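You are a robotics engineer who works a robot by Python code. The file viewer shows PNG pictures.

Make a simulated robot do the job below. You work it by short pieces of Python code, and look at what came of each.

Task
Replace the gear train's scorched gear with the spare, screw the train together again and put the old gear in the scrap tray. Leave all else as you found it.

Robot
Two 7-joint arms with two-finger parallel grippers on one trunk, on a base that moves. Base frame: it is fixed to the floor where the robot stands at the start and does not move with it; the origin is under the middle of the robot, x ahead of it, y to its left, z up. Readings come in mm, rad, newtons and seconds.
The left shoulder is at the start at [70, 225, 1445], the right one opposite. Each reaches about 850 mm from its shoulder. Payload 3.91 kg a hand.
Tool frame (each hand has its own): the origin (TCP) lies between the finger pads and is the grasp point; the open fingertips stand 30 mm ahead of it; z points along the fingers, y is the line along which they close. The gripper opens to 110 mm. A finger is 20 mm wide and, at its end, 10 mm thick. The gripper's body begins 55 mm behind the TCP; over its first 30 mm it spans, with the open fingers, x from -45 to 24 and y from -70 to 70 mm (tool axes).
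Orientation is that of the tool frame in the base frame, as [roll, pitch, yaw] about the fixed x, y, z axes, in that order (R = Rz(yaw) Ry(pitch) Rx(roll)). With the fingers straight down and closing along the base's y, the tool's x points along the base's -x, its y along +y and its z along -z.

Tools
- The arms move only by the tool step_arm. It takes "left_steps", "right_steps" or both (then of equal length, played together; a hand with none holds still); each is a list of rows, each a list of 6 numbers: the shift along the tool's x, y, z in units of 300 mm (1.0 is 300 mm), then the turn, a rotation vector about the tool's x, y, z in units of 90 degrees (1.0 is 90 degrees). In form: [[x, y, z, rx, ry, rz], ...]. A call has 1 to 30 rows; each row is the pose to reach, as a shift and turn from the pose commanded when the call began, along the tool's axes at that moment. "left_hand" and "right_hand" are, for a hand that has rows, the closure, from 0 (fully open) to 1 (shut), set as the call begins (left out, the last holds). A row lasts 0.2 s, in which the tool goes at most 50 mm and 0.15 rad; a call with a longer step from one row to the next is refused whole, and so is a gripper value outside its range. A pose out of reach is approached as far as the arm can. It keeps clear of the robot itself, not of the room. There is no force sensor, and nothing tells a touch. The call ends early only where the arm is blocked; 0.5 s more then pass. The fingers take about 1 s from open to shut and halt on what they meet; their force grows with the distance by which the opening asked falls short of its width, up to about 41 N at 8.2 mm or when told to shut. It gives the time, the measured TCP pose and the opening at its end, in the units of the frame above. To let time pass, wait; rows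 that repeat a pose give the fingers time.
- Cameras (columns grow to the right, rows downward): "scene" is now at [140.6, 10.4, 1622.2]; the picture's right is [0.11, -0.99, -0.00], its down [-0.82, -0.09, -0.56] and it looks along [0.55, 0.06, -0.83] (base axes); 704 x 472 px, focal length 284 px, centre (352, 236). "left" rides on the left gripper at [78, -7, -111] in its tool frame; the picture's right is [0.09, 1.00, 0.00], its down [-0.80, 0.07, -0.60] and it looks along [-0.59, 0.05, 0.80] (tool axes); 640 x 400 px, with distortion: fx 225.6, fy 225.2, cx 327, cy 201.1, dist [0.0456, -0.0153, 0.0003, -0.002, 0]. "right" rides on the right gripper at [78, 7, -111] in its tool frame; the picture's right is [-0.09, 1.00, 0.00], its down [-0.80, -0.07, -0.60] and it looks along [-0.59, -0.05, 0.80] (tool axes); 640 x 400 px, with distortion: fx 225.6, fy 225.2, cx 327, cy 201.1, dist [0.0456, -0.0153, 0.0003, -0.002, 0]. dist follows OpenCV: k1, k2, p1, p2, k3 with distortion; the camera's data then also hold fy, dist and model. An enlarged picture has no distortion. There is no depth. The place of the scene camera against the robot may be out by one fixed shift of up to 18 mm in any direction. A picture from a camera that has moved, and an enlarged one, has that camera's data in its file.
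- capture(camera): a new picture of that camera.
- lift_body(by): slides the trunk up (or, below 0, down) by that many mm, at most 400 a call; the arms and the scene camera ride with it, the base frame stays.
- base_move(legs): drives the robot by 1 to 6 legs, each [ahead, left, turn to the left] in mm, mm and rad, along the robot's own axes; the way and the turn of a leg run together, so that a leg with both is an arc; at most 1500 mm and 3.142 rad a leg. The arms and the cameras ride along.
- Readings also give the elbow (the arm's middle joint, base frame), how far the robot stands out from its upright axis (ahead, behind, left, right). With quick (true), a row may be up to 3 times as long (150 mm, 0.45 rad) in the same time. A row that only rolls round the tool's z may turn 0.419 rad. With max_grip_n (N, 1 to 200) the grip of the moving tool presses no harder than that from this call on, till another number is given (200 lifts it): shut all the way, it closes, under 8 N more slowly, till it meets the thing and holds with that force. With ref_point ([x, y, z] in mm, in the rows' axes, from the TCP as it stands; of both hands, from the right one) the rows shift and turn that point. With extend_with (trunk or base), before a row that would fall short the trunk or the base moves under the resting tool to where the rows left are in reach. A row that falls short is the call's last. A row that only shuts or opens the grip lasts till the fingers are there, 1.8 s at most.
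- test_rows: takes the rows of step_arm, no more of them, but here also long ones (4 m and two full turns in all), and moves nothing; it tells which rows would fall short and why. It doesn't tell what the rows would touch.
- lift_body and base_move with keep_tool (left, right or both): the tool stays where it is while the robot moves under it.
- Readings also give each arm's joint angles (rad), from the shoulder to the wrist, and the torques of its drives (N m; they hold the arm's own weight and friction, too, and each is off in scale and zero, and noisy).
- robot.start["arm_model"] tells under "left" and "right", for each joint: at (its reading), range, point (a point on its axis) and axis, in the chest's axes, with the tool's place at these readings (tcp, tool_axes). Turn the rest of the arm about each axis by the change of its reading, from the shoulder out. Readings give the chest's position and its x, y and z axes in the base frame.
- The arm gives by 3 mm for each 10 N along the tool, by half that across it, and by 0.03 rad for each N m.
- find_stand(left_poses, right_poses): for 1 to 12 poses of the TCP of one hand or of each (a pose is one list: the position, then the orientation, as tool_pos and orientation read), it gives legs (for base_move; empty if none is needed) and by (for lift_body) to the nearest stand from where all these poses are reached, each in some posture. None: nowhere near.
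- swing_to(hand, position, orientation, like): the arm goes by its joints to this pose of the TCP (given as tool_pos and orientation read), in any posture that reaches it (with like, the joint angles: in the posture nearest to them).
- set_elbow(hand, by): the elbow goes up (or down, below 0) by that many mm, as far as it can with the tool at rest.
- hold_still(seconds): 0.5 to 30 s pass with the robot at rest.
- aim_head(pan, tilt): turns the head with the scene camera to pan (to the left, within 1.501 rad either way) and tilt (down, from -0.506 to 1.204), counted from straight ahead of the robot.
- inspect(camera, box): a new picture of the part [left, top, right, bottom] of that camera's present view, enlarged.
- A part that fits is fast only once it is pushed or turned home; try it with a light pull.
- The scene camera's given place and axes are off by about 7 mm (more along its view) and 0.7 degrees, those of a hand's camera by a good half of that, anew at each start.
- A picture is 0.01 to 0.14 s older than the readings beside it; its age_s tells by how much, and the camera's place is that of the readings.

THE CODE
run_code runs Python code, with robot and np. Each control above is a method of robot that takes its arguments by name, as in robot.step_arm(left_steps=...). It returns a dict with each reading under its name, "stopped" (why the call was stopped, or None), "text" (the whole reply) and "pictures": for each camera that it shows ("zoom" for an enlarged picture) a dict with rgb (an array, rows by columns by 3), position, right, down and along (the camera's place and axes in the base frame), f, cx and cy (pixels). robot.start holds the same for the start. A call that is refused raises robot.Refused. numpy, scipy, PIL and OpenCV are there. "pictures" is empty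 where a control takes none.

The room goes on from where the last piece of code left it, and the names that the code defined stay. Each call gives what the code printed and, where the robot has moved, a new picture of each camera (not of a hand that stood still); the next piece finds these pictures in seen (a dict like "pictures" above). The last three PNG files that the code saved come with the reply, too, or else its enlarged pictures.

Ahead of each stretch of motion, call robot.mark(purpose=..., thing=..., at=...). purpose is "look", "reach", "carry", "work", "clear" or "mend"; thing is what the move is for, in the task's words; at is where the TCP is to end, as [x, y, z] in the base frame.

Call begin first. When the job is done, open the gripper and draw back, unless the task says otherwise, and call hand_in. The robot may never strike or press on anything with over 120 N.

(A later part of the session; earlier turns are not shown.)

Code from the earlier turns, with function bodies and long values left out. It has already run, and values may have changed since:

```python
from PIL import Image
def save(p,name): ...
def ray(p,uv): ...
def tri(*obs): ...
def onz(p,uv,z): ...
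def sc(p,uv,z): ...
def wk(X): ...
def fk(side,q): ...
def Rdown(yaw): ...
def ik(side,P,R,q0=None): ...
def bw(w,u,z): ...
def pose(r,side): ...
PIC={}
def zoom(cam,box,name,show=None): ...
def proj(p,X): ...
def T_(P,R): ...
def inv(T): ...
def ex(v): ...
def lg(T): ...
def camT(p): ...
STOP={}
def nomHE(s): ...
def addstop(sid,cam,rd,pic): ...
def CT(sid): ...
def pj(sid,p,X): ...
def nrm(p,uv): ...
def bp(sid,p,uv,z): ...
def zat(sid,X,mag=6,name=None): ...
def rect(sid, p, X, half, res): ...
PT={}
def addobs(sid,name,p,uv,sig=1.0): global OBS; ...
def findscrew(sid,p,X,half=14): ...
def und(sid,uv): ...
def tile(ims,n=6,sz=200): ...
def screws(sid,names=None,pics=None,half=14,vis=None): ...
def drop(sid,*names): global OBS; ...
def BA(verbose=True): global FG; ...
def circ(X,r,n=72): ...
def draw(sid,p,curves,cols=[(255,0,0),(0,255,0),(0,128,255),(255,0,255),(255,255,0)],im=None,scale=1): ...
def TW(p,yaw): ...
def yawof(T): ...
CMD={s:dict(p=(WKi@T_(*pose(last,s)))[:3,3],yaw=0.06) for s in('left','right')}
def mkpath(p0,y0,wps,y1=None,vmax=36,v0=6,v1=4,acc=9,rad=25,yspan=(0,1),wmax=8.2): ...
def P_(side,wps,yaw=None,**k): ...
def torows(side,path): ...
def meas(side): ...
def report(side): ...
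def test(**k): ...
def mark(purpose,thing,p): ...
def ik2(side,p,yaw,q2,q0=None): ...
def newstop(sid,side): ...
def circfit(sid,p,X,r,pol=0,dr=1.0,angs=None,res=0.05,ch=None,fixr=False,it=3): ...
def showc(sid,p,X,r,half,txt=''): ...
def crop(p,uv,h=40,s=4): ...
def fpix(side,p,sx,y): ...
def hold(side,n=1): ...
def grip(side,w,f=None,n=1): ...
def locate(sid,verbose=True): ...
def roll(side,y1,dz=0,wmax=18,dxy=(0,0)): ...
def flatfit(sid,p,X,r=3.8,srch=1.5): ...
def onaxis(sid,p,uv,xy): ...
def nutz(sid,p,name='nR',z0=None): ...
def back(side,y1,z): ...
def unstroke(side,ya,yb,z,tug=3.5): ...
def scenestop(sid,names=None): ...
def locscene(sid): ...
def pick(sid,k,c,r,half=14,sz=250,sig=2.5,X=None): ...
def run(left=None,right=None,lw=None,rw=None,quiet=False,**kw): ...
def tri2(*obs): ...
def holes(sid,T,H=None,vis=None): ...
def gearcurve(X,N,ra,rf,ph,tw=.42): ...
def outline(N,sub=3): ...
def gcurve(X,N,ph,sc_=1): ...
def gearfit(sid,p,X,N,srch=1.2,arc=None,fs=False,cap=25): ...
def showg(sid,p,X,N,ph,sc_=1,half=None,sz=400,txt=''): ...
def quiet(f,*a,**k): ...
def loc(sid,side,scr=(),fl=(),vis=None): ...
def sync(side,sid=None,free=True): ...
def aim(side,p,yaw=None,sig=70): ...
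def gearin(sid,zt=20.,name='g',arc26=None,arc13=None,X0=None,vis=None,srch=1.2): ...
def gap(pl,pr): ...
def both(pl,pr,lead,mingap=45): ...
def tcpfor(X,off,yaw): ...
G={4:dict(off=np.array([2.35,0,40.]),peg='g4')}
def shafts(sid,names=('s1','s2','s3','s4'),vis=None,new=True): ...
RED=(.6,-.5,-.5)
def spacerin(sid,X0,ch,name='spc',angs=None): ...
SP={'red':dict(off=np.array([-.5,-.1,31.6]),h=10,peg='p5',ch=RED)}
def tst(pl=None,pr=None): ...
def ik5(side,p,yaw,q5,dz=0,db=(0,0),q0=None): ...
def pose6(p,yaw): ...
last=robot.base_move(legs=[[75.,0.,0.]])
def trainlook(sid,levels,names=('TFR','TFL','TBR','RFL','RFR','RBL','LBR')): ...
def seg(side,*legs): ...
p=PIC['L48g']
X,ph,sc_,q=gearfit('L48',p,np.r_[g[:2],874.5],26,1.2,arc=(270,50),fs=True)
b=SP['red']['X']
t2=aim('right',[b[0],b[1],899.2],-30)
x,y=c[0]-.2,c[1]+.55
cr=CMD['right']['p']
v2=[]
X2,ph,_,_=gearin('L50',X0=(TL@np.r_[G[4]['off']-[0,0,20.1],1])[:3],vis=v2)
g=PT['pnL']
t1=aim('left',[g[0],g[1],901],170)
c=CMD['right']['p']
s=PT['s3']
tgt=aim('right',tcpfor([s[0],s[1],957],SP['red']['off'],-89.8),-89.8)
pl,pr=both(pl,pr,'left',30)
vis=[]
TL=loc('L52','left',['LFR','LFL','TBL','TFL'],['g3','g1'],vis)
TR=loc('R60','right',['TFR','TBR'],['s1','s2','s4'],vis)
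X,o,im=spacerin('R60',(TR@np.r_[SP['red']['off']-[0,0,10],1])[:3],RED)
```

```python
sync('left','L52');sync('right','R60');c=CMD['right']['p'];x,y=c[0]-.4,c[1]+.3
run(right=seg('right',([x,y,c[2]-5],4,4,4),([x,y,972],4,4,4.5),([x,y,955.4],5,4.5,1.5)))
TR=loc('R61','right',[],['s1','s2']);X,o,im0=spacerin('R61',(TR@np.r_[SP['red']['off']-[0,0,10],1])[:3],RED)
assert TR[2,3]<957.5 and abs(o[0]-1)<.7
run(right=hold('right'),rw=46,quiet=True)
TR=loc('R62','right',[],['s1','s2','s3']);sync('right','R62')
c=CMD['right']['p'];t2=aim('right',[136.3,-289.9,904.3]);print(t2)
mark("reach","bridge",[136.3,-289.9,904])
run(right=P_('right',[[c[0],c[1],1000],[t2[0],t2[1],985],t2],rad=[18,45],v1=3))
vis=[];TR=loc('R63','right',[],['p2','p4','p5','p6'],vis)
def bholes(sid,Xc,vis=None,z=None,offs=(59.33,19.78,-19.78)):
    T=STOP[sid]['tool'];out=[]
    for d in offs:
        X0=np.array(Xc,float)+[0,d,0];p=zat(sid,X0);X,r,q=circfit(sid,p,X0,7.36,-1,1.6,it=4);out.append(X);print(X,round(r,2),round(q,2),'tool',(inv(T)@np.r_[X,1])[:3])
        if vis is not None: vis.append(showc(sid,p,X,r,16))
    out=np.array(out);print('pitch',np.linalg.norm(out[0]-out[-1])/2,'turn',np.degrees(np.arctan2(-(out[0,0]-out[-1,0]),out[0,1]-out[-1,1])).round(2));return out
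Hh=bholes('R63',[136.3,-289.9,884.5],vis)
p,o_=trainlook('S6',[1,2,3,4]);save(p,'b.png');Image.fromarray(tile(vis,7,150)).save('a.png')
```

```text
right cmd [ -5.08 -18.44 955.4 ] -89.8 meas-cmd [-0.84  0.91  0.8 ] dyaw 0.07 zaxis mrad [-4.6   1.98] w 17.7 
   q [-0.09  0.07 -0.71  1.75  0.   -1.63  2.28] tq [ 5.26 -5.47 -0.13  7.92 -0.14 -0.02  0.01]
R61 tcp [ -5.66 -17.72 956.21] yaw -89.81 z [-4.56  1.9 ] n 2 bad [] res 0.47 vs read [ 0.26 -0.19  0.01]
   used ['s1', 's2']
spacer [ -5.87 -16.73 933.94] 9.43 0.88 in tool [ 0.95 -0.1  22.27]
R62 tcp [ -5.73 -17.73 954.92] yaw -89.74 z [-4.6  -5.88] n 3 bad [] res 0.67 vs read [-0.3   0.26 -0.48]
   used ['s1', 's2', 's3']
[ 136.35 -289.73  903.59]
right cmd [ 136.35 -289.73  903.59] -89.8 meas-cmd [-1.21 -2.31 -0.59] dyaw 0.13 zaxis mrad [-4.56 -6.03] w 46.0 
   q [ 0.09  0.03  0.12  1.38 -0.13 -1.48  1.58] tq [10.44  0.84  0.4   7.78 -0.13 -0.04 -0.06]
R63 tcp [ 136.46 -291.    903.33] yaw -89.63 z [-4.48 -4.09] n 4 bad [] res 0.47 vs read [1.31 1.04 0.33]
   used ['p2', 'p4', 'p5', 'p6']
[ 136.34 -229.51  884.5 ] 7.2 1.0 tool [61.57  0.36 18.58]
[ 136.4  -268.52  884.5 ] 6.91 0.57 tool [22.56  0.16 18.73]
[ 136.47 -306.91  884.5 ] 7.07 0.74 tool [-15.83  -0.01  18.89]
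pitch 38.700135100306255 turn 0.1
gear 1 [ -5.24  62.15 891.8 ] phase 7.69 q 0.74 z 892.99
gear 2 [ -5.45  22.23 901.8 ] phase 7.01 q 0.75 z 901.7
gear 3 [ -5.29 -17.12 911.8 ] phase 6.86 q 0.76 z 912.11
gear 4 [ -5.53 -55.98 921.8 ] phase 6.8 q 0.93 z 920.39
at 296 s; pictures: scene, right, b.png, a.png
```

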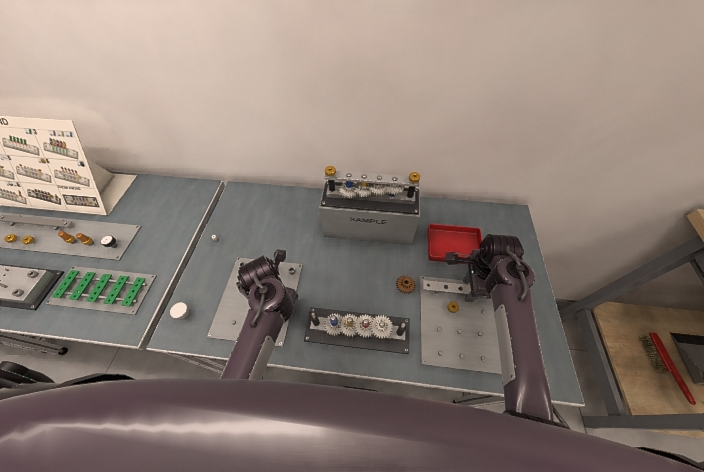

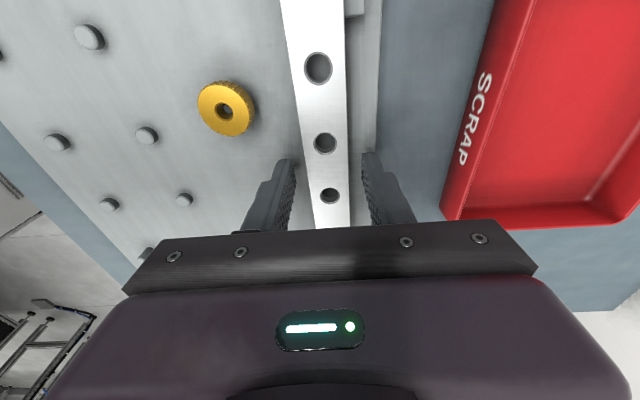

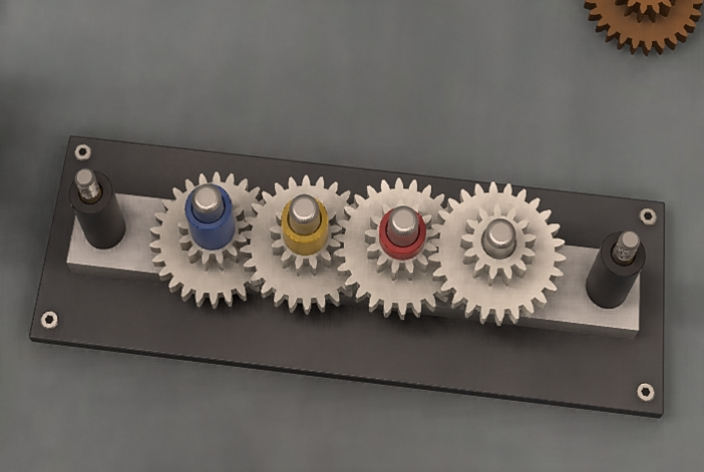

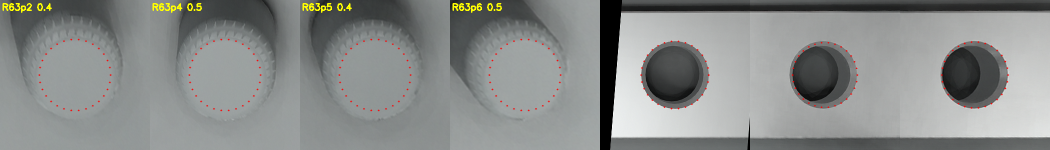

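```python
run(right=hold('right'),rw=0,max_grip_n=200)
TR=loc('R64','right',[],['p2','p4','p5','p6']);vis=[]
Hh=bholes('R64',[136.4,-289.2,881.8],vis)
for k_ in('s1','s2','s3','s4','tL','tR'):
    p=PIC['S6train'];r_=3.8 if k_[0]=='s' else 2.95;X,q=flatfit('S6',p,PT[k_],r_);print(k_,X-PT[k_],round(q,1));vis.append(showc('S6',p,X,r_,10,k_))
Image.fromarray(tile(vis,9,130)).save('a.png')
```

```text
right cmd [ 136.35 -289.73  903.59] -89.8 meas-cmd [-1.21 -2.31 -0.29] dyaw -0.04 zaxis mrad [-7.57 -7.02] w 27.4 
   q [ 0.1   0.03  0.12  1.38 -0.13 -1.48  1.58] tq [10.35  1.12  0.08  7.07  0.   -0.07 -0.02]
R64 tcp [ 135.84 -291.12  903.49] yaw -89.79 z [-7.28 -5.32] n 4 bad [] res 0.55 vs read [0.69 0.93 0.19]
   used ['p2', 'p4', 'p5', 'p6']
[ 135.5  -229.92  881.8 ] 7.33 1.0 tool [61.32  0.04 21.36]
[ 136.14 -268.96  881.8 ] 6.72 0.64 tool [22.27  0.53 21.57]
[ 135.58 -308.86  881.8 ] 7.19 0.69 tool [-17.62  -0.16  21.78]
pitch 39.46940521777496 turn 0.06
s1 [0.12 0.02 0.  ] 0.8
s2 [0.38 0.18 0.  ] 0.9
s3 [ 0.28 -0.07  0.  ] 0.9
s4 [-0.42  0.92  0.  ] 0.8
tL [0.53 0.28 0.  ] 1.2
tR [0.12 0.28 0.  ] 1.4
at 297 s; pictures: scene, right, a.png
```

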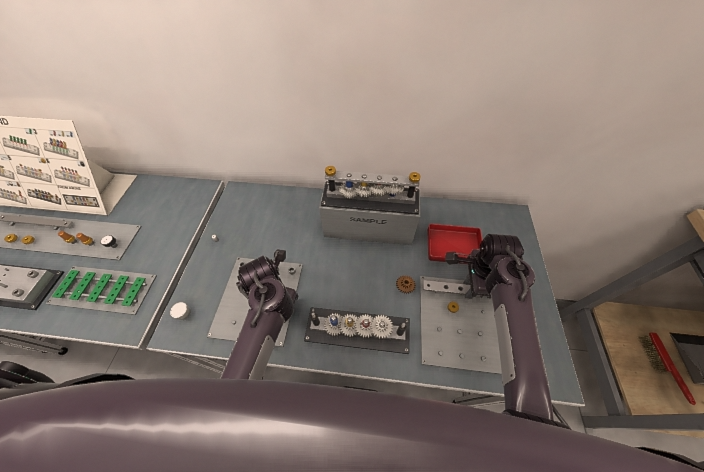

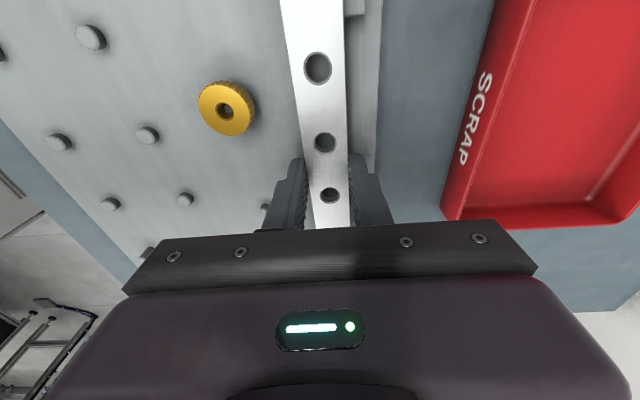

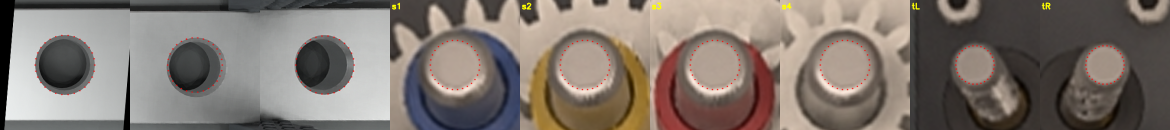

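```python
run(left=hold('left'),lw=0,max_grip_n=200)
TL=loc('L53','left',['TBL','TFL'],['g1'])
def nutin(sid,zt):
    T=STOP[sid]['tool'];X0=(T@[0,0,zt,1])[:3];p=zat(sid,X0,name=sid+'nut');X,r,q=circfit(sid,p,X0,5.05,0,1.0,it=4);X2,r2,q2=circfit(sid,p,X,13.5,0,.5,angs=[yawof(T)+d for d in list(range(-50,50,2))+list(range(130,230,2))])
    o=(inv(T)@np.r_[X,1])[:3];print('nut',X,round(r,2),round(q,2),'tool',o,'| rim',X2,round(r2,2),round(q2,2));return X,o,draw(sid,p,[circ(X,r),circ(X2,r2)])
X,oL,im=nutin('L53',TL[2,3]-882.2)
sync('left','L53');sync('right','R64');BOFF=np.array([2.0,0.,29.7])
BC=np.array([(PT['s2'][0]+PT['s3'][0])/2,(PT['s2'][1]+PT['s3'][1])/2])
c=CMD['left']['p'];pl=P_('left',[[c[0],c[1],950],[10,255,1010]],195,rad=25,yspan=(15,1))
c=CMD['right']['p'];tgt=aim('right',tcpfor([BC[0],BC[1],963],BOFF,-89.85))
pr=P_('right',[[c[0],c[1],1014],[tgt[0],tgt[1],1014],tgt],-89.85,rad=[45,18],v0=4,v1=3,acc=6,vmax=30)
pl,pr=both(pl,pr,'left',30)
mark("carry","bridge, onto the shafts and studs (left hand lifts its nut)",tcpfor([BC[0],BC[1],935],BOFF,-89.85))
run(left=pl,right=pr)
vis=[];TR=loc('R65','right',['TFR','TBR','TFL','TBL'],[],vis);TL=loc('L54','left',['TBL','TFL','LFR','LFL','TBR'],[],vis)
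Hh=bholes('R65',(TR@[2,0,21.7,1])[:3],vis)
Image.fromarray(tile(vis,10,120)).save('a.png');Image.fromarray(im).save('b.png')
```

```text
left cmd [ 20.63 213.42 899.84] 170.0 meas-cmd [-0.06 -0.03 -0.84] dyaw 0.35 zaxis mrad [-4.38 -1.89] w 25.9 
   q [-0.23 -0.08 -0.05  1.7   0.71 -1.44  2.29] tq [ 5.16 -0.89 -0.68  8.47 -0.11  0.06  0.  ]
L53 tcp [ 20.93 213.37 900.05] yaw 170.36 z [-4.57 -3.  ] n 3 bad [] res 0.72 vs read [ 0.37 -0.03  1.05]
   used ['TBL', 'TFL', 'g1']
nut [ 20.28 213.47 882.2 ] 5.07 0.88 tool [-0.58 -0.06 17.85] | rim [ 20.3  213.48 882.2 ] 13.5 1.0
rows 7 22 delay 0 gap 54
left cmd [  10.  255. 1010.] 195.0 meas-cmd [ 0.42 -0.24 -0.4 ] dyaw 0.33 zaxis mrad [-1.51 -2.06] w 25.9 
   q [-0.25  0.28 -0.19  2.02  0.99 -1.84  2.69] tq [ 4.81  3.2   1.73  8.    0.01  0.06 -0.05]
right cmd [ -6.24  -0.5  991.71] -89.8 meas-cmd [-0.63  2.04 -0.81] dyaw 0.12 zaxis mrad [-0.59 -0.  ] w 27.4 
   q [-0.06  0.04 -0.73  1.8  -0.08 -1.73  2.38] tq [ 6.97 -6.02 -0.61  8.55 -0.01 -0.05  0.05]
R65 tcp [ -6.64   1.1  991.21] yaw -89.69 z [-0.33 -1.47] n 1 bad [] res 0.34 vs read [ 0.23 -0.45  0.31]
   used ['TFR']
L54 tcp [  10.11  254.39 1010.23] yaw -164.56 z [-2.38 -2.24] n 4 bad [] res 0.2 vs read [-0.31 -0.37  0.63]
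   used ['TBL', 'TFL', 'LFL', 'TBR']
[ -7.    62.29 969.51] 7.34 1.0 tool [61.22 -0.02 21.61]
[ -6.83  22.9  969.51] 7.33 1.0 tool [21.83 -0.06 21.67]
[ -6.64 -16.39 969.51] 7.3 0.96 tool [-17.45  -0.08  21.73]
pitch 39.3387394837144 turn 0.26
at 303 s; pictures: scene, right, left, a.png, b.png
```

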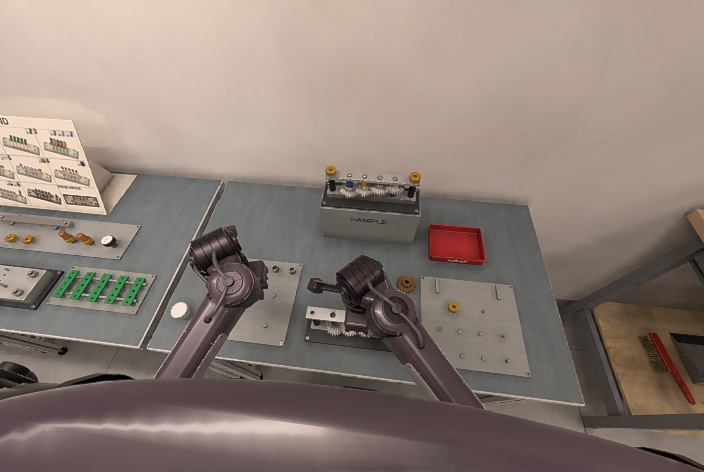

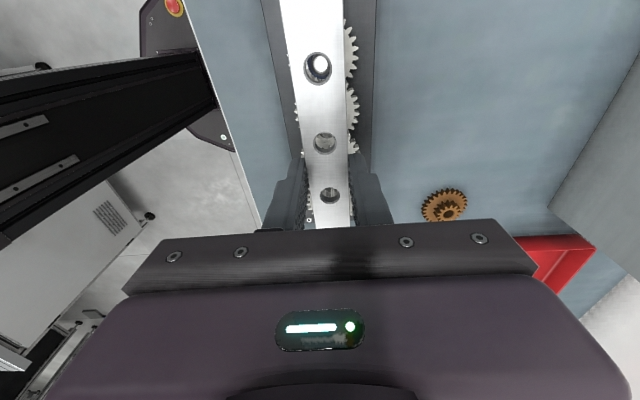

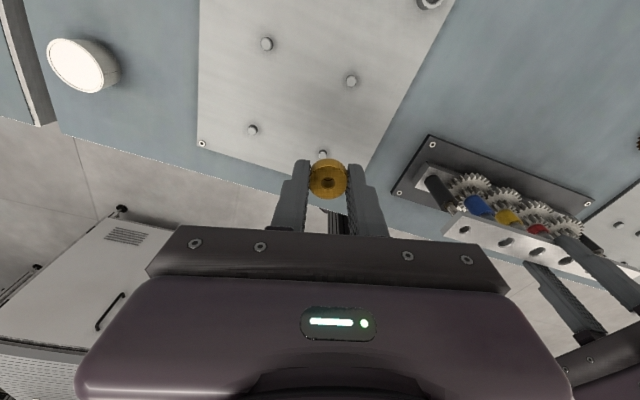

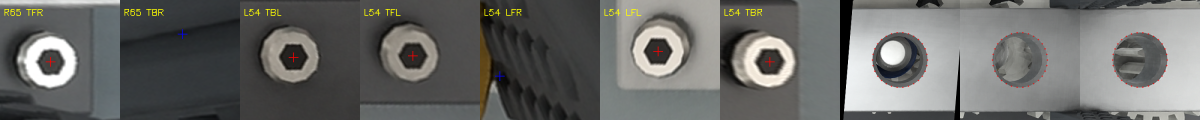

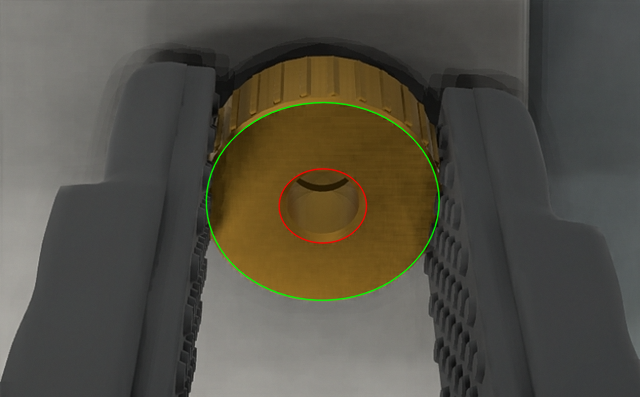

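```python
vis=[];shafts('R65',('s1',),vis=vis);TR=locate('R65')
Hh=bholes('R65',(TR@[2,0,22.3,1])[:3])
Xe=Hh[0]+[-.2,48.4,0];p=zat('L54',Xe,name='L54end');X,r,q=circfit('L54',p,Xe,5.4,-1,1.5,it=4);print('left end hole',X,r,q,PT['tL']);vis.append(showc('L54',p,X,r,16))
scenestop('S7');quiet(screws,'S7',('TFR','TFL','RFL','RFR','RBL','RBR'),half=8);locscene('S7');p2=zat('S7',Xe);X2,r,q=circfit('S7',p2,Xe,5.4,-1,1.5,it=4);print(X2,r,q);vis.append(showc('S7',p2,X2,r,16))
print(tri2(('L54',p,pj('L54',p,X)[0]),('S7',p2,pj('S7',p2,X2)[0])))
Image.fromarray(tile(vis,3,240)).save('a.png')
```

```text
R65 [('s1', [-0.2, 0.1])]
R65 tcp [ -6.52   1.02 991.19] yaw -89.73 z [-0.45 -1.37] n 2 bad [] res 0.12 vs read [ 0.35 -0.52  0.29]
[ -6.87  62.15 968.89] 7.38 1.0 tool [61.16 -0.05 22.22]
[ -6.71  22.55 968.89] 7.37 1.0 tool [21.56 -0.07 22.27]
[ -6.56 -16.91 968.89] 7.34 0.93 tool [-17.9   -0.11  22.33]
pitch 39.53246142870767 turn 0.23
left end hole [ -7.3  110.2  968.89] 4.324205159139493 0.8111111111111111 [ -5.79 110.35 954.54]
S7 res [0.1 0.2 0.6 0.2 0.4 0.2 0.4 0.1]
[ -6.75 111.11 968.89] 5.3315454144520915 0.9
(array([ -6.92, 110.97, 969.56]), [0.0, 0.0])
at 303 s; pictures: a.png
```

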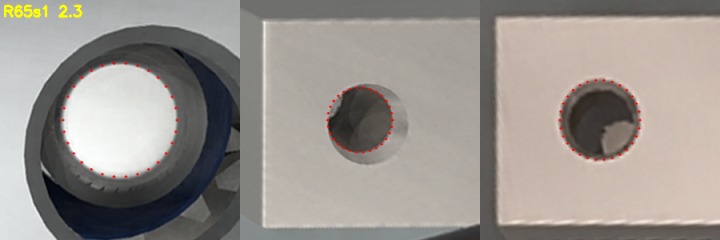

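```python
sync('right','R65');sync('left','L54');c=CMD['right']['p'];x,y=c[0]+1.05,c[1]
run(right=seg('right',([x,y,c[2]-3],3,3,3),([x,y,973],3,3,2.5)))
vis=[];TR=loc('R66','right',['TFR','TBR'],['s1'],vis);Hh=bholes('R66',(TR@[1.8,0,22.3,1])[:3],vis)
Image.fromarray(tile(vis,6,160)).save('a.png')
```

```text
right cmd [ -5.47   1.02 973.  ] -89.8 meas-cmd [0.88 0.46 2.  ] dyaw -0.05 zaxis mrad [-2.59 -1.  ] w 27.4 
   q [-0.05  0.04 -0.73  1.75 -0.07 -1.68  2.38] tq [ 7.03 -6.36 -0.02  8.35 -0.01 -0.02  0.01]
R66 tcp [ -4.78   1.02 974.69] yaw -89.82 z [-1.92  0.18] n 2 bad [] res 0.36 vs read [-0.18 -0.47 -0.31]
   used ['TFR', 's1']
[ -5.07  62.17 952.4 ] 7.38 1.0 tool [61.15 -0.06 22.31]
[ -4.98  22.59 952.4 ] 7.36 1.0 tool [21.57 -0.09 22.3 ]
[ -4.87 -16.84 952.4 ] 7.33 1.0 tool [-17.86  -0.11  22.3 ]
pitch 39.50494645061648 turn 0.14
at 305 s; pictures: scene, right, a.png
```

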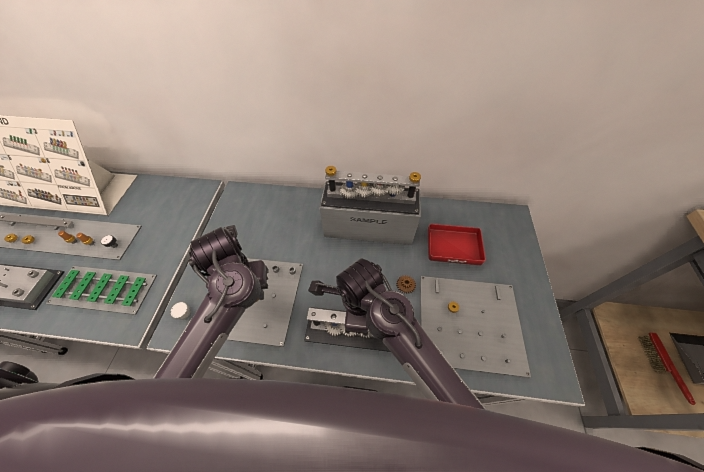

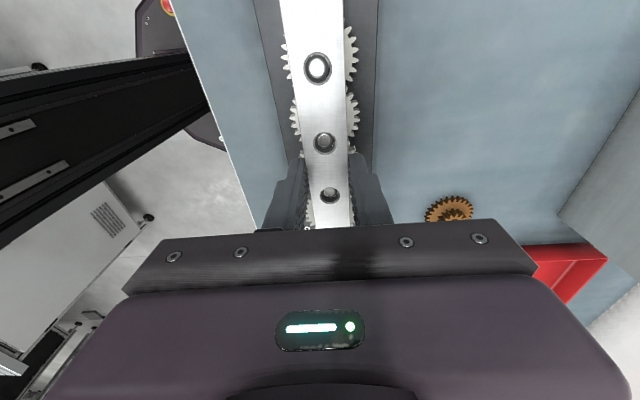

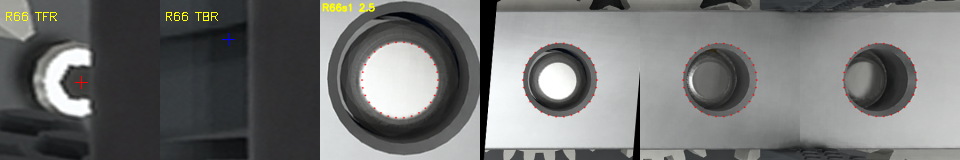

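```python
drop('R66','TFR');TR=locate('R66');sync('right','R66',False);c=CMD['right']['p']
run(right=P_('right',[[c[0]-.25,c[1],963.8]],vmax=3,v0=3,v1=1.5))
vis=[];TR=loc('R67','right',[],['s1','s2','s3'],vis);Hh=bholes('R67',(TR@[1.8,0,22.3,1])[:3],vis)
Image.fromarray(tile(vis,6,160)).save('a.png');save(zat('L54',[-5,60,935],4),'b.png')
```

```text
R66 tcp [ -4.84   1.06 975.05] yaw -89.89 z [-2.69 -1.12] n 1 bad [] res 0.14 vs read [-0.24 -0.42  0.05]
right cmd [ -5.09   1.06 963.8 ] -89.8 meas-cmd [0.33 0.58 1.  ] dyaw -0.05 zaxis mrad [-0.59 -3.  ] w 27.4 
   q [-0.05  0.04 -0.73  1.72 -0.07 -1.66  2.38] tq [ 5.36 -5.77  0.37  6.25 -0.11  0.31 -0.1 ]
R67 tcp [ -5.04   1.   964.89] yaw -89.87 z [-0.66 -3.11] n 3 bad [] res 0.14 vs read [-0.28 -0.64  0.09]
   used ['s1', 's2', 's3']
[ -5.24  62.1  942.58] 7.36 1.0 tool [61.16 -0.05 22.12]
[ -5.2   22.52 942.58] 7.36 0.99 tool [21.59 -0.1  22.24]
[ -5.13 -17.02 942.58] 7.36 0.92 tool [-17.95  -0.12  22.36]
pitch 39.55989951023761 turn 0.08
at 306 s; pictures: scene, right, a.png, b.png
```

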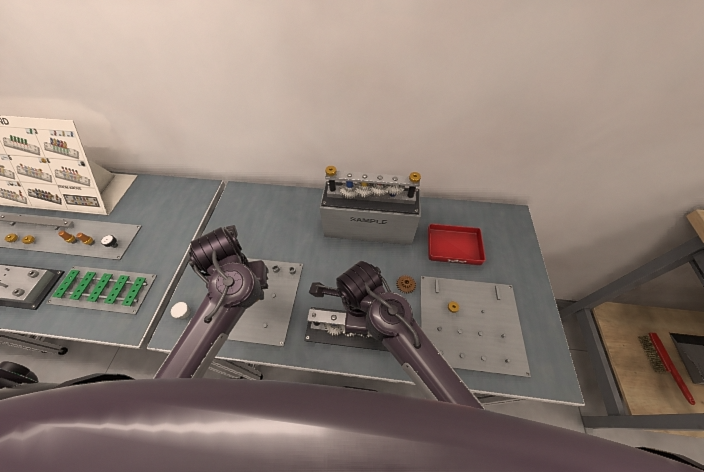

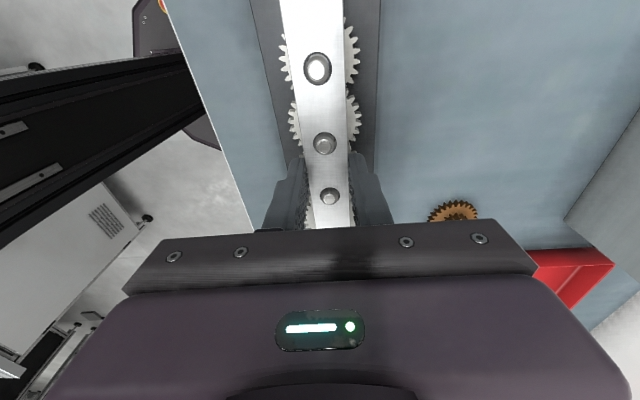

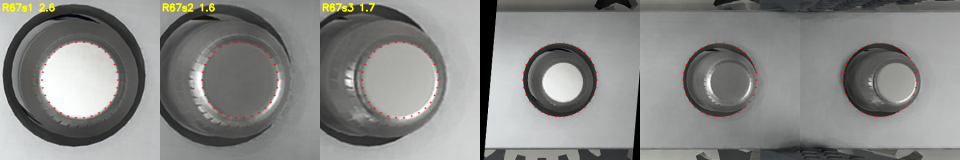

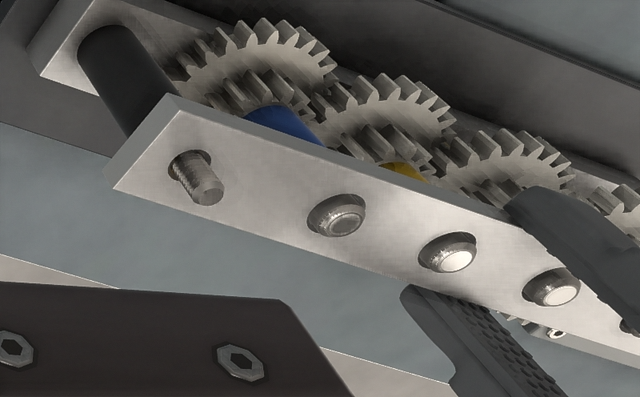

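```python
run(right=hold('right'),rw=46,quiet=True)
TR=loc('R68','right',[],['s1','s2','s3']);sync('right','R68')
NOFF={'left':np.array([-.58,-.06,33.85])};AX={'left':(PT['nL'][:2]+PT['tL'][:2])/2,'right':(PT['nR'][:2]+PT['tR'][:2])/2};print(AX)
c=CMD['right']['p'];NRp=np.array([80.4,-246.2,882.2]);t2=aim('right',[NRp[0],NRp[1],901.0],0)
pr=P_('right',[[c[0],c[1],1000],[t2[0],t2[1],985],t2],0,rad=[18,45],v1=3,yspan=(40,-25))
c=CMD['left']['p'];tgt=tcpfor([AX['left'][0],AX['left'][1],963],NOFF['left'],198)
pl=P_('left',[[tgt[0],tgt[1],1012],tgt],198,rad=14,v1=3,vmax=25)
pl,pr=both(pl,pr,'right',35)
mark("carry","left thumb nut, onto its stud (right hand reaches for the right nut)",[AX['left'][0],AX['left'][1],981])
run(left=pl,right=pr)
vis=[];TL=loc('L55','left',['TBL','TFL','LFR','TBR'],['s1','s2'],vis);X,oL,im=nutin('L55',17.85)
TR=loc('R69','right',['TBR','RBL'],['p4','p5','p6'],vis);X,oR,im2=nutin('R69',TR[2,3]-882.2)
Image.fromarray(tile(vis,11,110)).save('a.png');Image.fromarray(np.hstack([im,im2])).save('b.png')
```

```text
R68 tcp [ -5.36   0.94 961.7 ] yaw -89.84 z [-1.47 -6.84] n 3 bad [] res 0.2 vs read [ 0.55 -1.05 -0.3 ]
   used ['s1', 's2', 's3']
{'left': array([ -5.81, 110.44]), 'right': array([  -5.09, -105.55])}
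rows 12 18 delay 2 gap 46
Traceback (most recent call last):
  File "code100", line 11, in <module>
    run(left=pl,right=pr)
    ~~~^^^^^^^^^^^^^^^^^^
  File "code33", line 10, in run
    if not t.startswith('every'): raise RuntimeError(t)
                                  ^^^^^^^^^^^^^^^^^^^^^
RuntimeError: left hand would fall short: row 10 (row 10: joint 5, 7 at its end (1 is at the shoulder); short by 8.0 mm and 0.0 rad; another posture of the arm reaches the last pose; with extend_with the robot looks for a place from which the rows are in reach)
at 307 s; pictures: scene, right, 1116_zoom.png, 1117_zoom.png, 1118_zoom.png
```

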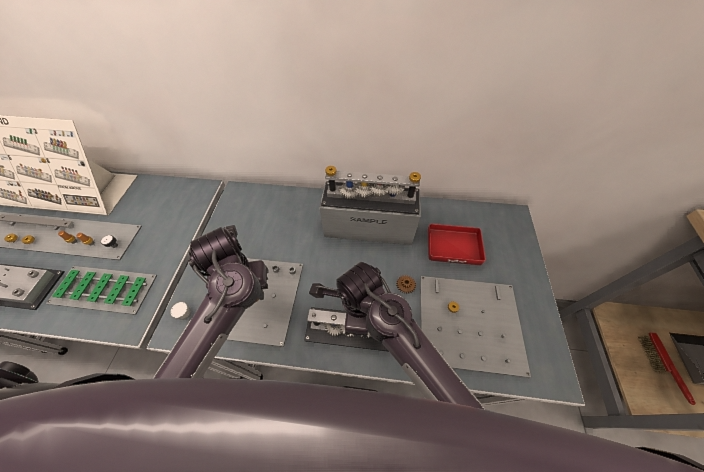

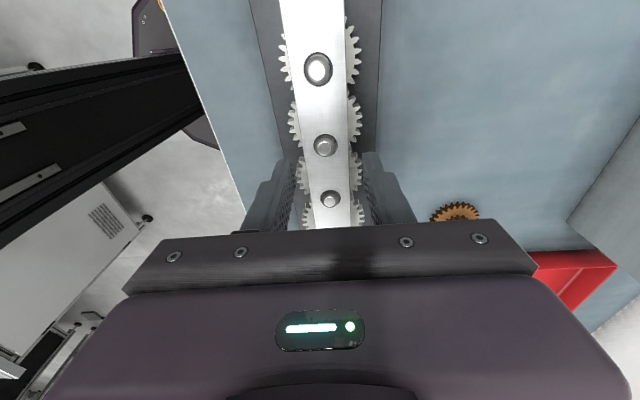

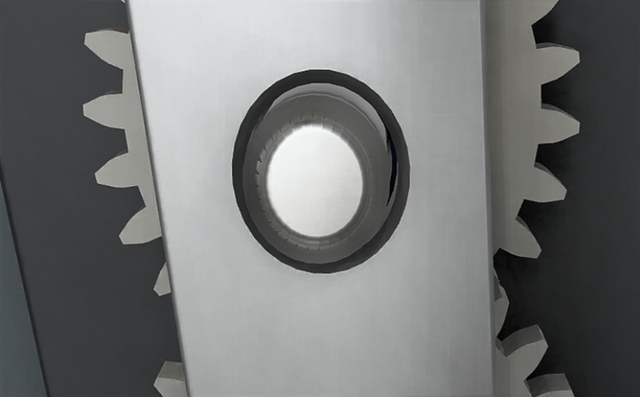

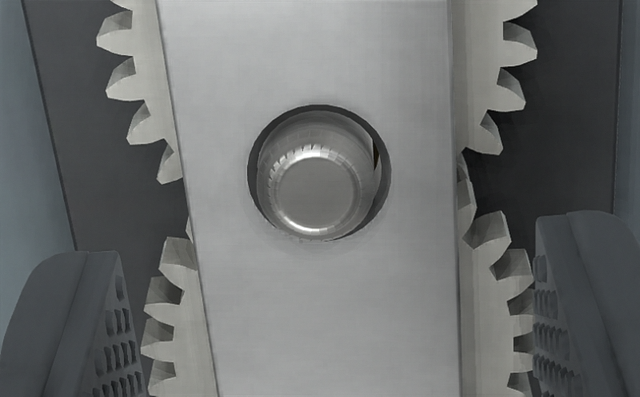

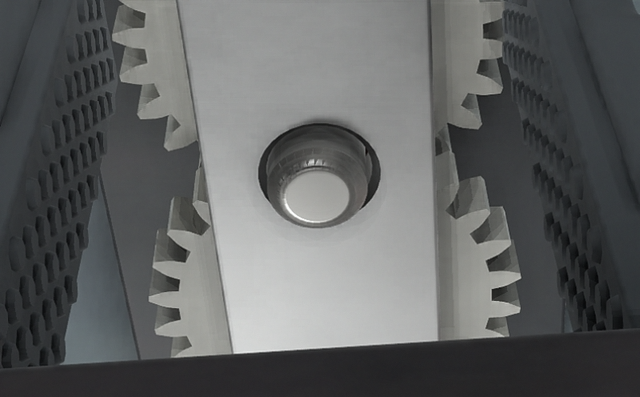

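```python
pr=P_('right',[[CMD['right']['p'][0],CMD['right']['p'][1],1000],[t2[0],t2[1],985],t2],0,rad=[18,45],v1=3,yspan=(40,-25))
tgt=tcpfor([AX['left'][0],AX['left'][1],963],NOFF['left'],180)
pl=P_('left',[[tgt[0],tgt[1],1012],tgt],180,rad=14,v1=3,vmax=25,yspan=(0,.7))
pl,pr=both(pl,pr,'right',35)
mark("carry","left thumb nut, onto its stud (right hand reaches for the right nut)",[AX['left'][0],AX['left'][1],981])
run(left=pl,right=pr)
vis=[];TL=loc('L55','left',['TBL','TFL','LFR','TBR'],['s1','s2'],vis);X,oL,im=nutin('L55',17.85)
TR=loc('R69','right',['TBR','RBL'],['p4','p5','p6'],vis);X,oR,im2=nutin('R69',TR[2,3]-882.2)
Image.fromarray(tile(vis,11,110)).save('a.png');Image.fromarray(np.hstack([im,im2])).save('b.png')
```

```text
rows 12 18 delay 2 gap 45
left cmd [ -5.23 110.38 996.85] 180.0 meas-cmd [ 0.71 -0.75  0.45] dyaw 0.43 zaxis mrad [ 0.03 -3.59] w 25.9 
   q [-0.14  0.31 -0.66  2.01  0.9  -1.77  2.97] tq [ 5.26  0.    1.6   8.08 -0.03  0.06 -0.04]
right cmd [  79.92 -246.05  899.64] 0.0 meas-cmd [-1.05 -3.23  0.96] dyaw -0.05 zaxis mrad [-5.   -1.59] w 46.2 
   q [-0.05  0.08  0.07  1.52 -0.73 -1.46  0.66] tq [ 7.97 -0.03  0.83  7.69 -0.14 -0.02  0.  ]
L55 tcp [ -4.41 109.49 998.14] yaw -179.41 z [ 0.93 -3.6 ] n 6 bad [] res 0.27 vs read [ 0.11 -0.14  0.84]
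   used ['TBL', 'TFL', 'LFR', 'TBR', 's1', 's2']
nut [ -4.97 109.48 980.29] 5.05 0.87 tool [-0.58 -0.06 17.85] | rim [ -5.01 109.46 980.29] 13.52 1.0
R69 tcp [  79.21 -247.49  900.83] yaw 0.06 z [-5.02 -1.07] n 4 bad [] res 0.47 vs read [0.35 1.78 0.23]
   used ['TBR', 'p4', 'p5', 'p6']
nut [  80.33 -247.41  882.2 ] 4.47 0.71 tool [-1.22  0.11 18.62] | rim [  80.52 -246.96  882.2 ] 13.86 0.86
at 311 s; pictures: scene, right, left, a.png, b.png
```

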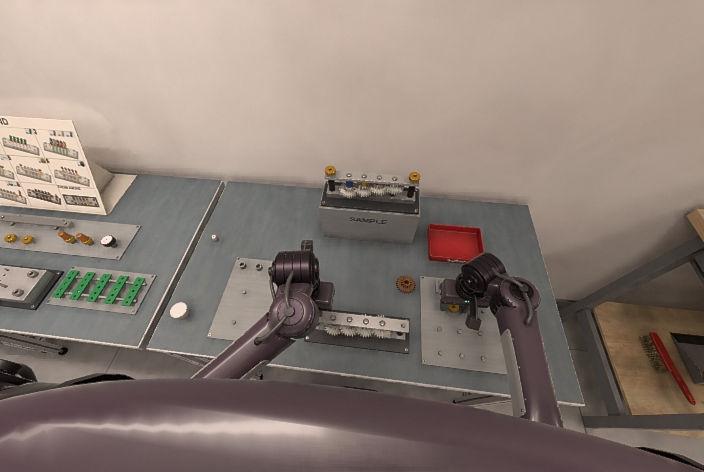

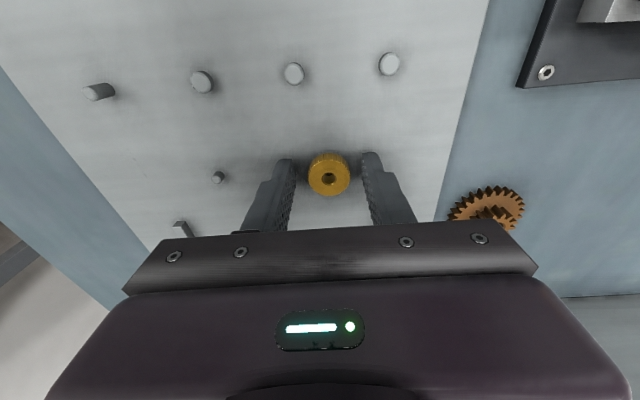

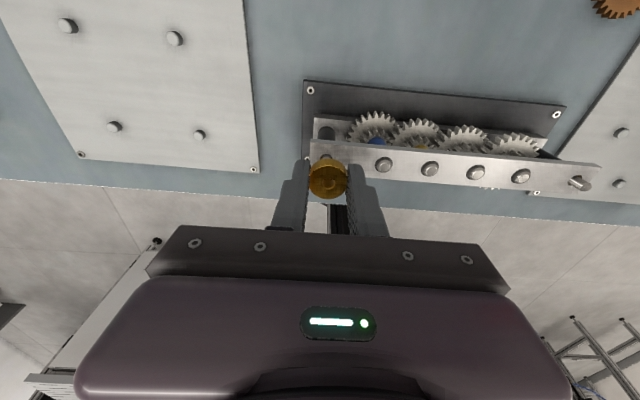

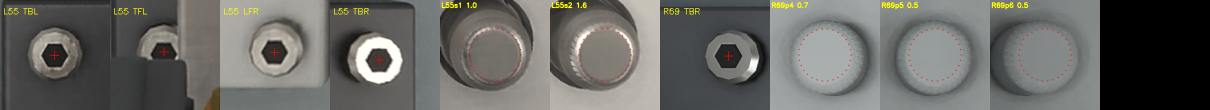

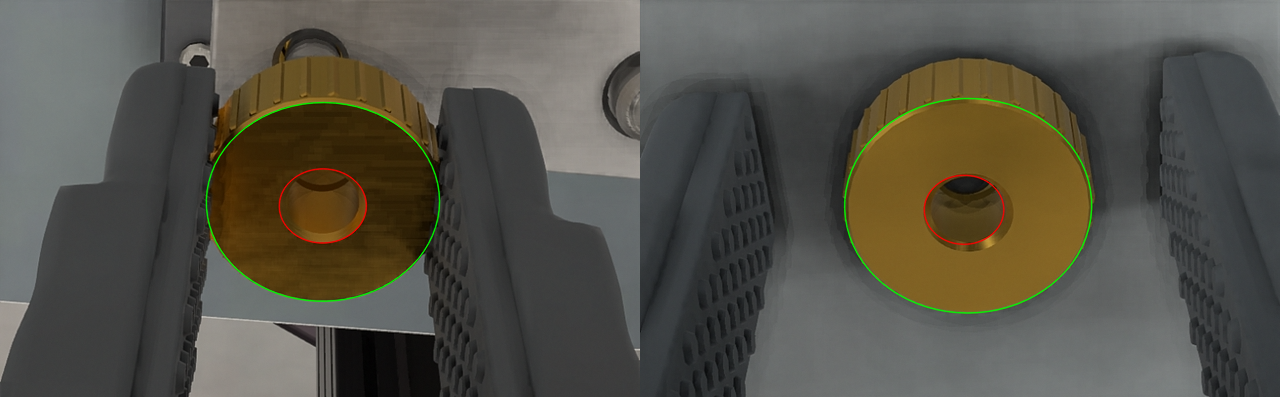

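```python
drop('L55','TFL');TL=locate('L55');sync('left','L55');sync('right','R69');c=CMD['left']['p']
Xn=(TL@np.r_[NOFF['left'],1])[:3];e=AX['left']-Xn[:2];print(e);x,y=c[:2]+e*[.85,.6]
run(left=seg('left',([x,y,c[2]-4],3.5,3.5,3),([x,y,980.5],3,3,1.5)))
TL=loc('L56','left',['TBL','LFR','TBR'],['s1','s2']);X,oL,im=nutin('L56',17.85);Image.fromarray(im).save('a.png')
for yb in(-10,-20,-25,-30,-35): print(yb,tst(roll('left',yb,wmax=20))[:70])
```

```text
L55 tcp [ -4.42 109.48 998.09] yaw -179.42 z [ 1.28 -3.64] n 5 bad [] res 0.2 vs read [ 0.1  -0.15  0.79]
[-0.85  1.02]
left cmd [ -5.14 110.1  980.5 ] 180.0 meas-cmd [1.51 0.73 1.3 ] dyaw 0.55 zaxis mrad [ 0.02 -2.59] w 25.9 
   q [-0.15  0.28 -0.65  1.96  0.96 -1.72  2.89] tq [ 3.15 -0.53  0.51  5.86 -0.13 -0.31 -0.01]
L56 tcp [ -5.03 110.48 981.96] yaw -179.39 z [ 0.56 -2.73] n 5 bad [] res 0.32 vs read [-1.39 -0.34  0.16]
   used ['TBL', 'LFR', 'TBR', 's1', 's2']
nut [ -5.72 110.51 964.11] 4.91 0.75 tool [-0.7  -0.09 17.85] | rim [ -5.57 110.5  964.11] 13.56 0.99
-10 every row is in reach
-20 every row is in reach
-25 every row is in reach
-30 every row is in reach
-35 every row is in reach
at 313 s; pictures: scene, left, a.png
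```

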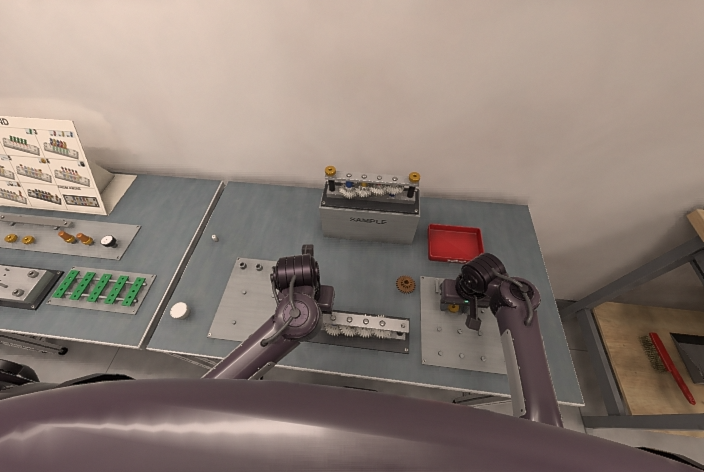

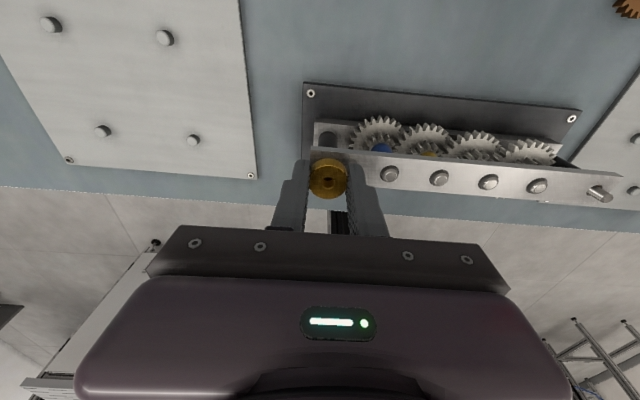

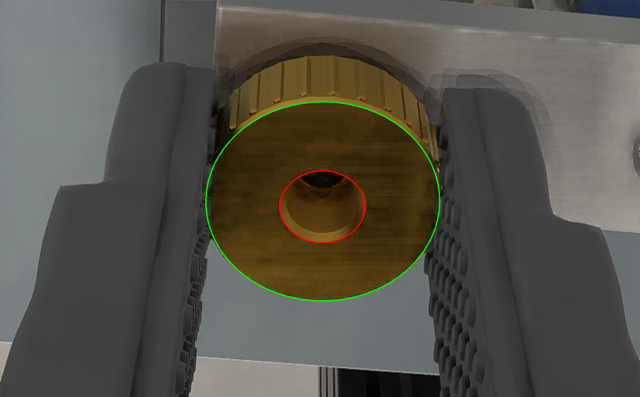

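```python
def startstroke(side,y1,dz):
    c=CMD[side]['p'].copy();y0=CMD[side]['yaw'];o=NOFF[side]*[1,1,0];pa=roll(side,y1,dz=dz)
    return [(p+Rdown(np.radians(y0))@o-Rdown(np.radians(y))@o,y) for p,y in pa]
mark("work","left thumb nut: screw on",CMD['left']['p'])
pa=startstroke('left',-28,-.4);print(len(pa));run(left=pa);scr={'left':208}
def nutcheck(sid,side,scrs,fl,z0):
    T=loc(sid,side,scrs,fl);nm='nL' if side=='left' else 'nR';X0=np.r_[AX[side],z0];p=zat(sid,X0,name=sid+nm)
    X,r,q=circfit(sid,p,X0,13.5,0,.9,angs=[yawof(T)+d for d in list(range(-55,55,2))+list(range(125,235,2))],it=4)
    X2,r2,q2=circfit(sid,p,X,5.05,0,.35);zs=[onaxis(sid,p,pj(sid,p,x_)[0],AX[side])[0].round(2) for x_ in(X,X2)]
    print('nut top z (rim,hole)',zs,'r',round(r,2),round(r2,2),'q',round(q,2),round(q2,2));return p
p=nutcheck('L57','left',['TFL','TFR','LFR','TBL'],['s2','s3'],963.5);save(p,'a.png')
```

```text
26
left cmd [ -6.21 110.48 980.1 ] -28.0 meas-cmd [-0.42 -1.27  1.3 ] dyaw 0.61 zaxis mrad [3.43 2.27] w 25.9 
   q [-0.34  0.03 -0.2   2.   -0.42 -1.67  0.14] tq [ 3.15 -2.21 -1.07  7.56 -0.23 -0.04 -0.1 ]
L57 tcp [ -6.36 110.69 981.31] yaw -26.82 z [3.05 2.38] n 6 bad [] res 0.13 vs read [ 0.26  1.48 -0.09]
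   used ['TFL', 'TFR', 'LFR', 'TBL', 's2', 's3']
nut top z (rim,hole) [np.float64(962.91), np.float64(963.34)] r 13.88 5.05 q 0.95 0.83
at 318 s; pictures: scene, left, a.png
```

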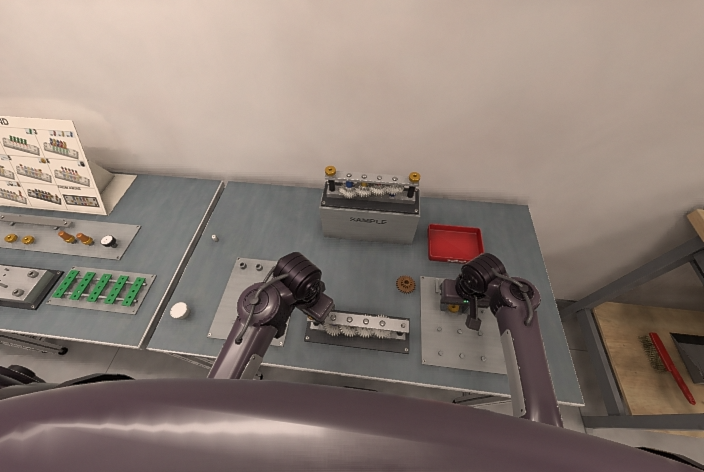

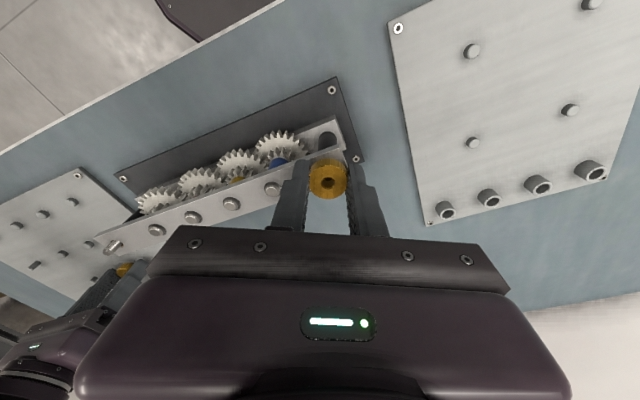

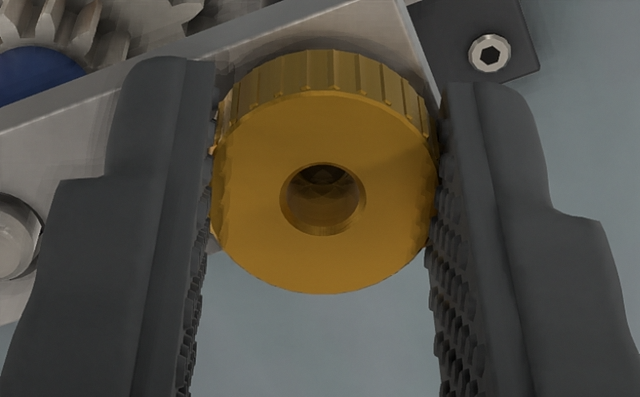

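```python
def instroke(side,ya,yb,p):
    run(**{side:hold(side),side[0]+'w':37},quiet=True)
    y0=CMD[side]['yaw'];s_=np.sign(ya-y0);p=np.array(p,float)
    first=[((CMD[side]['p']+p)/2,y0+s_*4),(p,y0+s_*12)]
    sv=dict(CMD[side]);CMD[side]=dict(p=p,yaw=y0+s_*12);rest=roll(side,ya,wmax=22);CMD[side]=sv
    run(**{side:first+rest[1:]},quiet=True)
    run(**{side:hold(side),side[0]+'w':0},quiet=True)
    run(**{side:roll(side,yb,wmax=20)});scr[side]+=abs(yb-ya)
for i in range(5):
    instroke('left',180,-28,[AX['left'][0],AX['left'][1],980.9-scr['left']/360*1.25])
    if last['stopped']: break
p=nutcheck('L58','left',['TFL','TFR','LFR','TBL'],['s2','s3'],959.9);save(p,'a.png');print(scr)
```

```text
left cmd [ -5.81 110.44 980.18] -28.0 meas-cmd [ 1.05 -0.22 -1.28] dyaw -0.36 zaxis mrad [ 4.68 -1.85] w 26.3 
   q [-0.34  0.02 -0.18  2.   -0.47 -1.67  0.15] tq [ 1.55 -1.02 -0.16  8.29 -0.25 -1.31 -0.06]
left cmd [ -5.81 110.44 979.46] -28.0 meas-cmd [ 0.75 -0.54 -1.06] dyaw -0.14 zaxis mrad [ 7.6 -7. ] w 26.9 
   q [-0.34  0.02 -0.18  2.   -0.47 -1.66  0.15] tq [ 1.5  -0.55 -0.13  9.42 -0.16 -1.03 -0.07]
left cmd [ -5.81 110.44 978.73] -28.0 meas-cmd [ 0.91  0.35 -1.63] dyaw -0.19 zaxis mrad [ 3.81 -1.37] w 27.1 
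   q [-0.34  0.03 -0.19  1.99 -0.44 -1.66  0.14] tq [ 1.95  0.32  0.1   8.76 -0.09 -0.81 -0.12]
left cmd [ -5.81 110.44 978.01] -28.0 meas-cmd [-0.19  0.16 -2.01] dyaw 0.04 zaxis mrad [ 3.81 -1.35] w 26.3 
   q [-0.34  0.02 -0.18  1.99 -0.47 -1.66  0.15] tq [ 2.27 -1.06 -0.49  8.12 -0.21 -0.76 -0.06]
left cmd [ -5.81 110.44 977.29] -28.0 meas-cmd [ 0.79 -1.08 -1.59] dyaw -0.14 zaxis mrad [ 5.01 -3.35] w 25.7 
   q [-0.34  0.02 -0.18  1.99 -0.47 -1.66  0.15] tq [ 1.48  0.19 -0.86  8.76 -0.21 -1.26 -0.04]
L58 tcp [ -4.59 109.97 976.19] yaw -27.62 z [ 5.31 -3.02] n 6 bad [] res 0.2 vs read [0.42 0.61 0.49]
   used ['TFL', 'TFR', 'LFR', 'TBL', 's2', 's3']
nut top z (rim,hole) [np.float64(959.34), np.float64(959.73)] r 13.88 5.06 q 0.9 1.0
{'left': 1248}
at 356 s; pictures: scene, left, a.png
```

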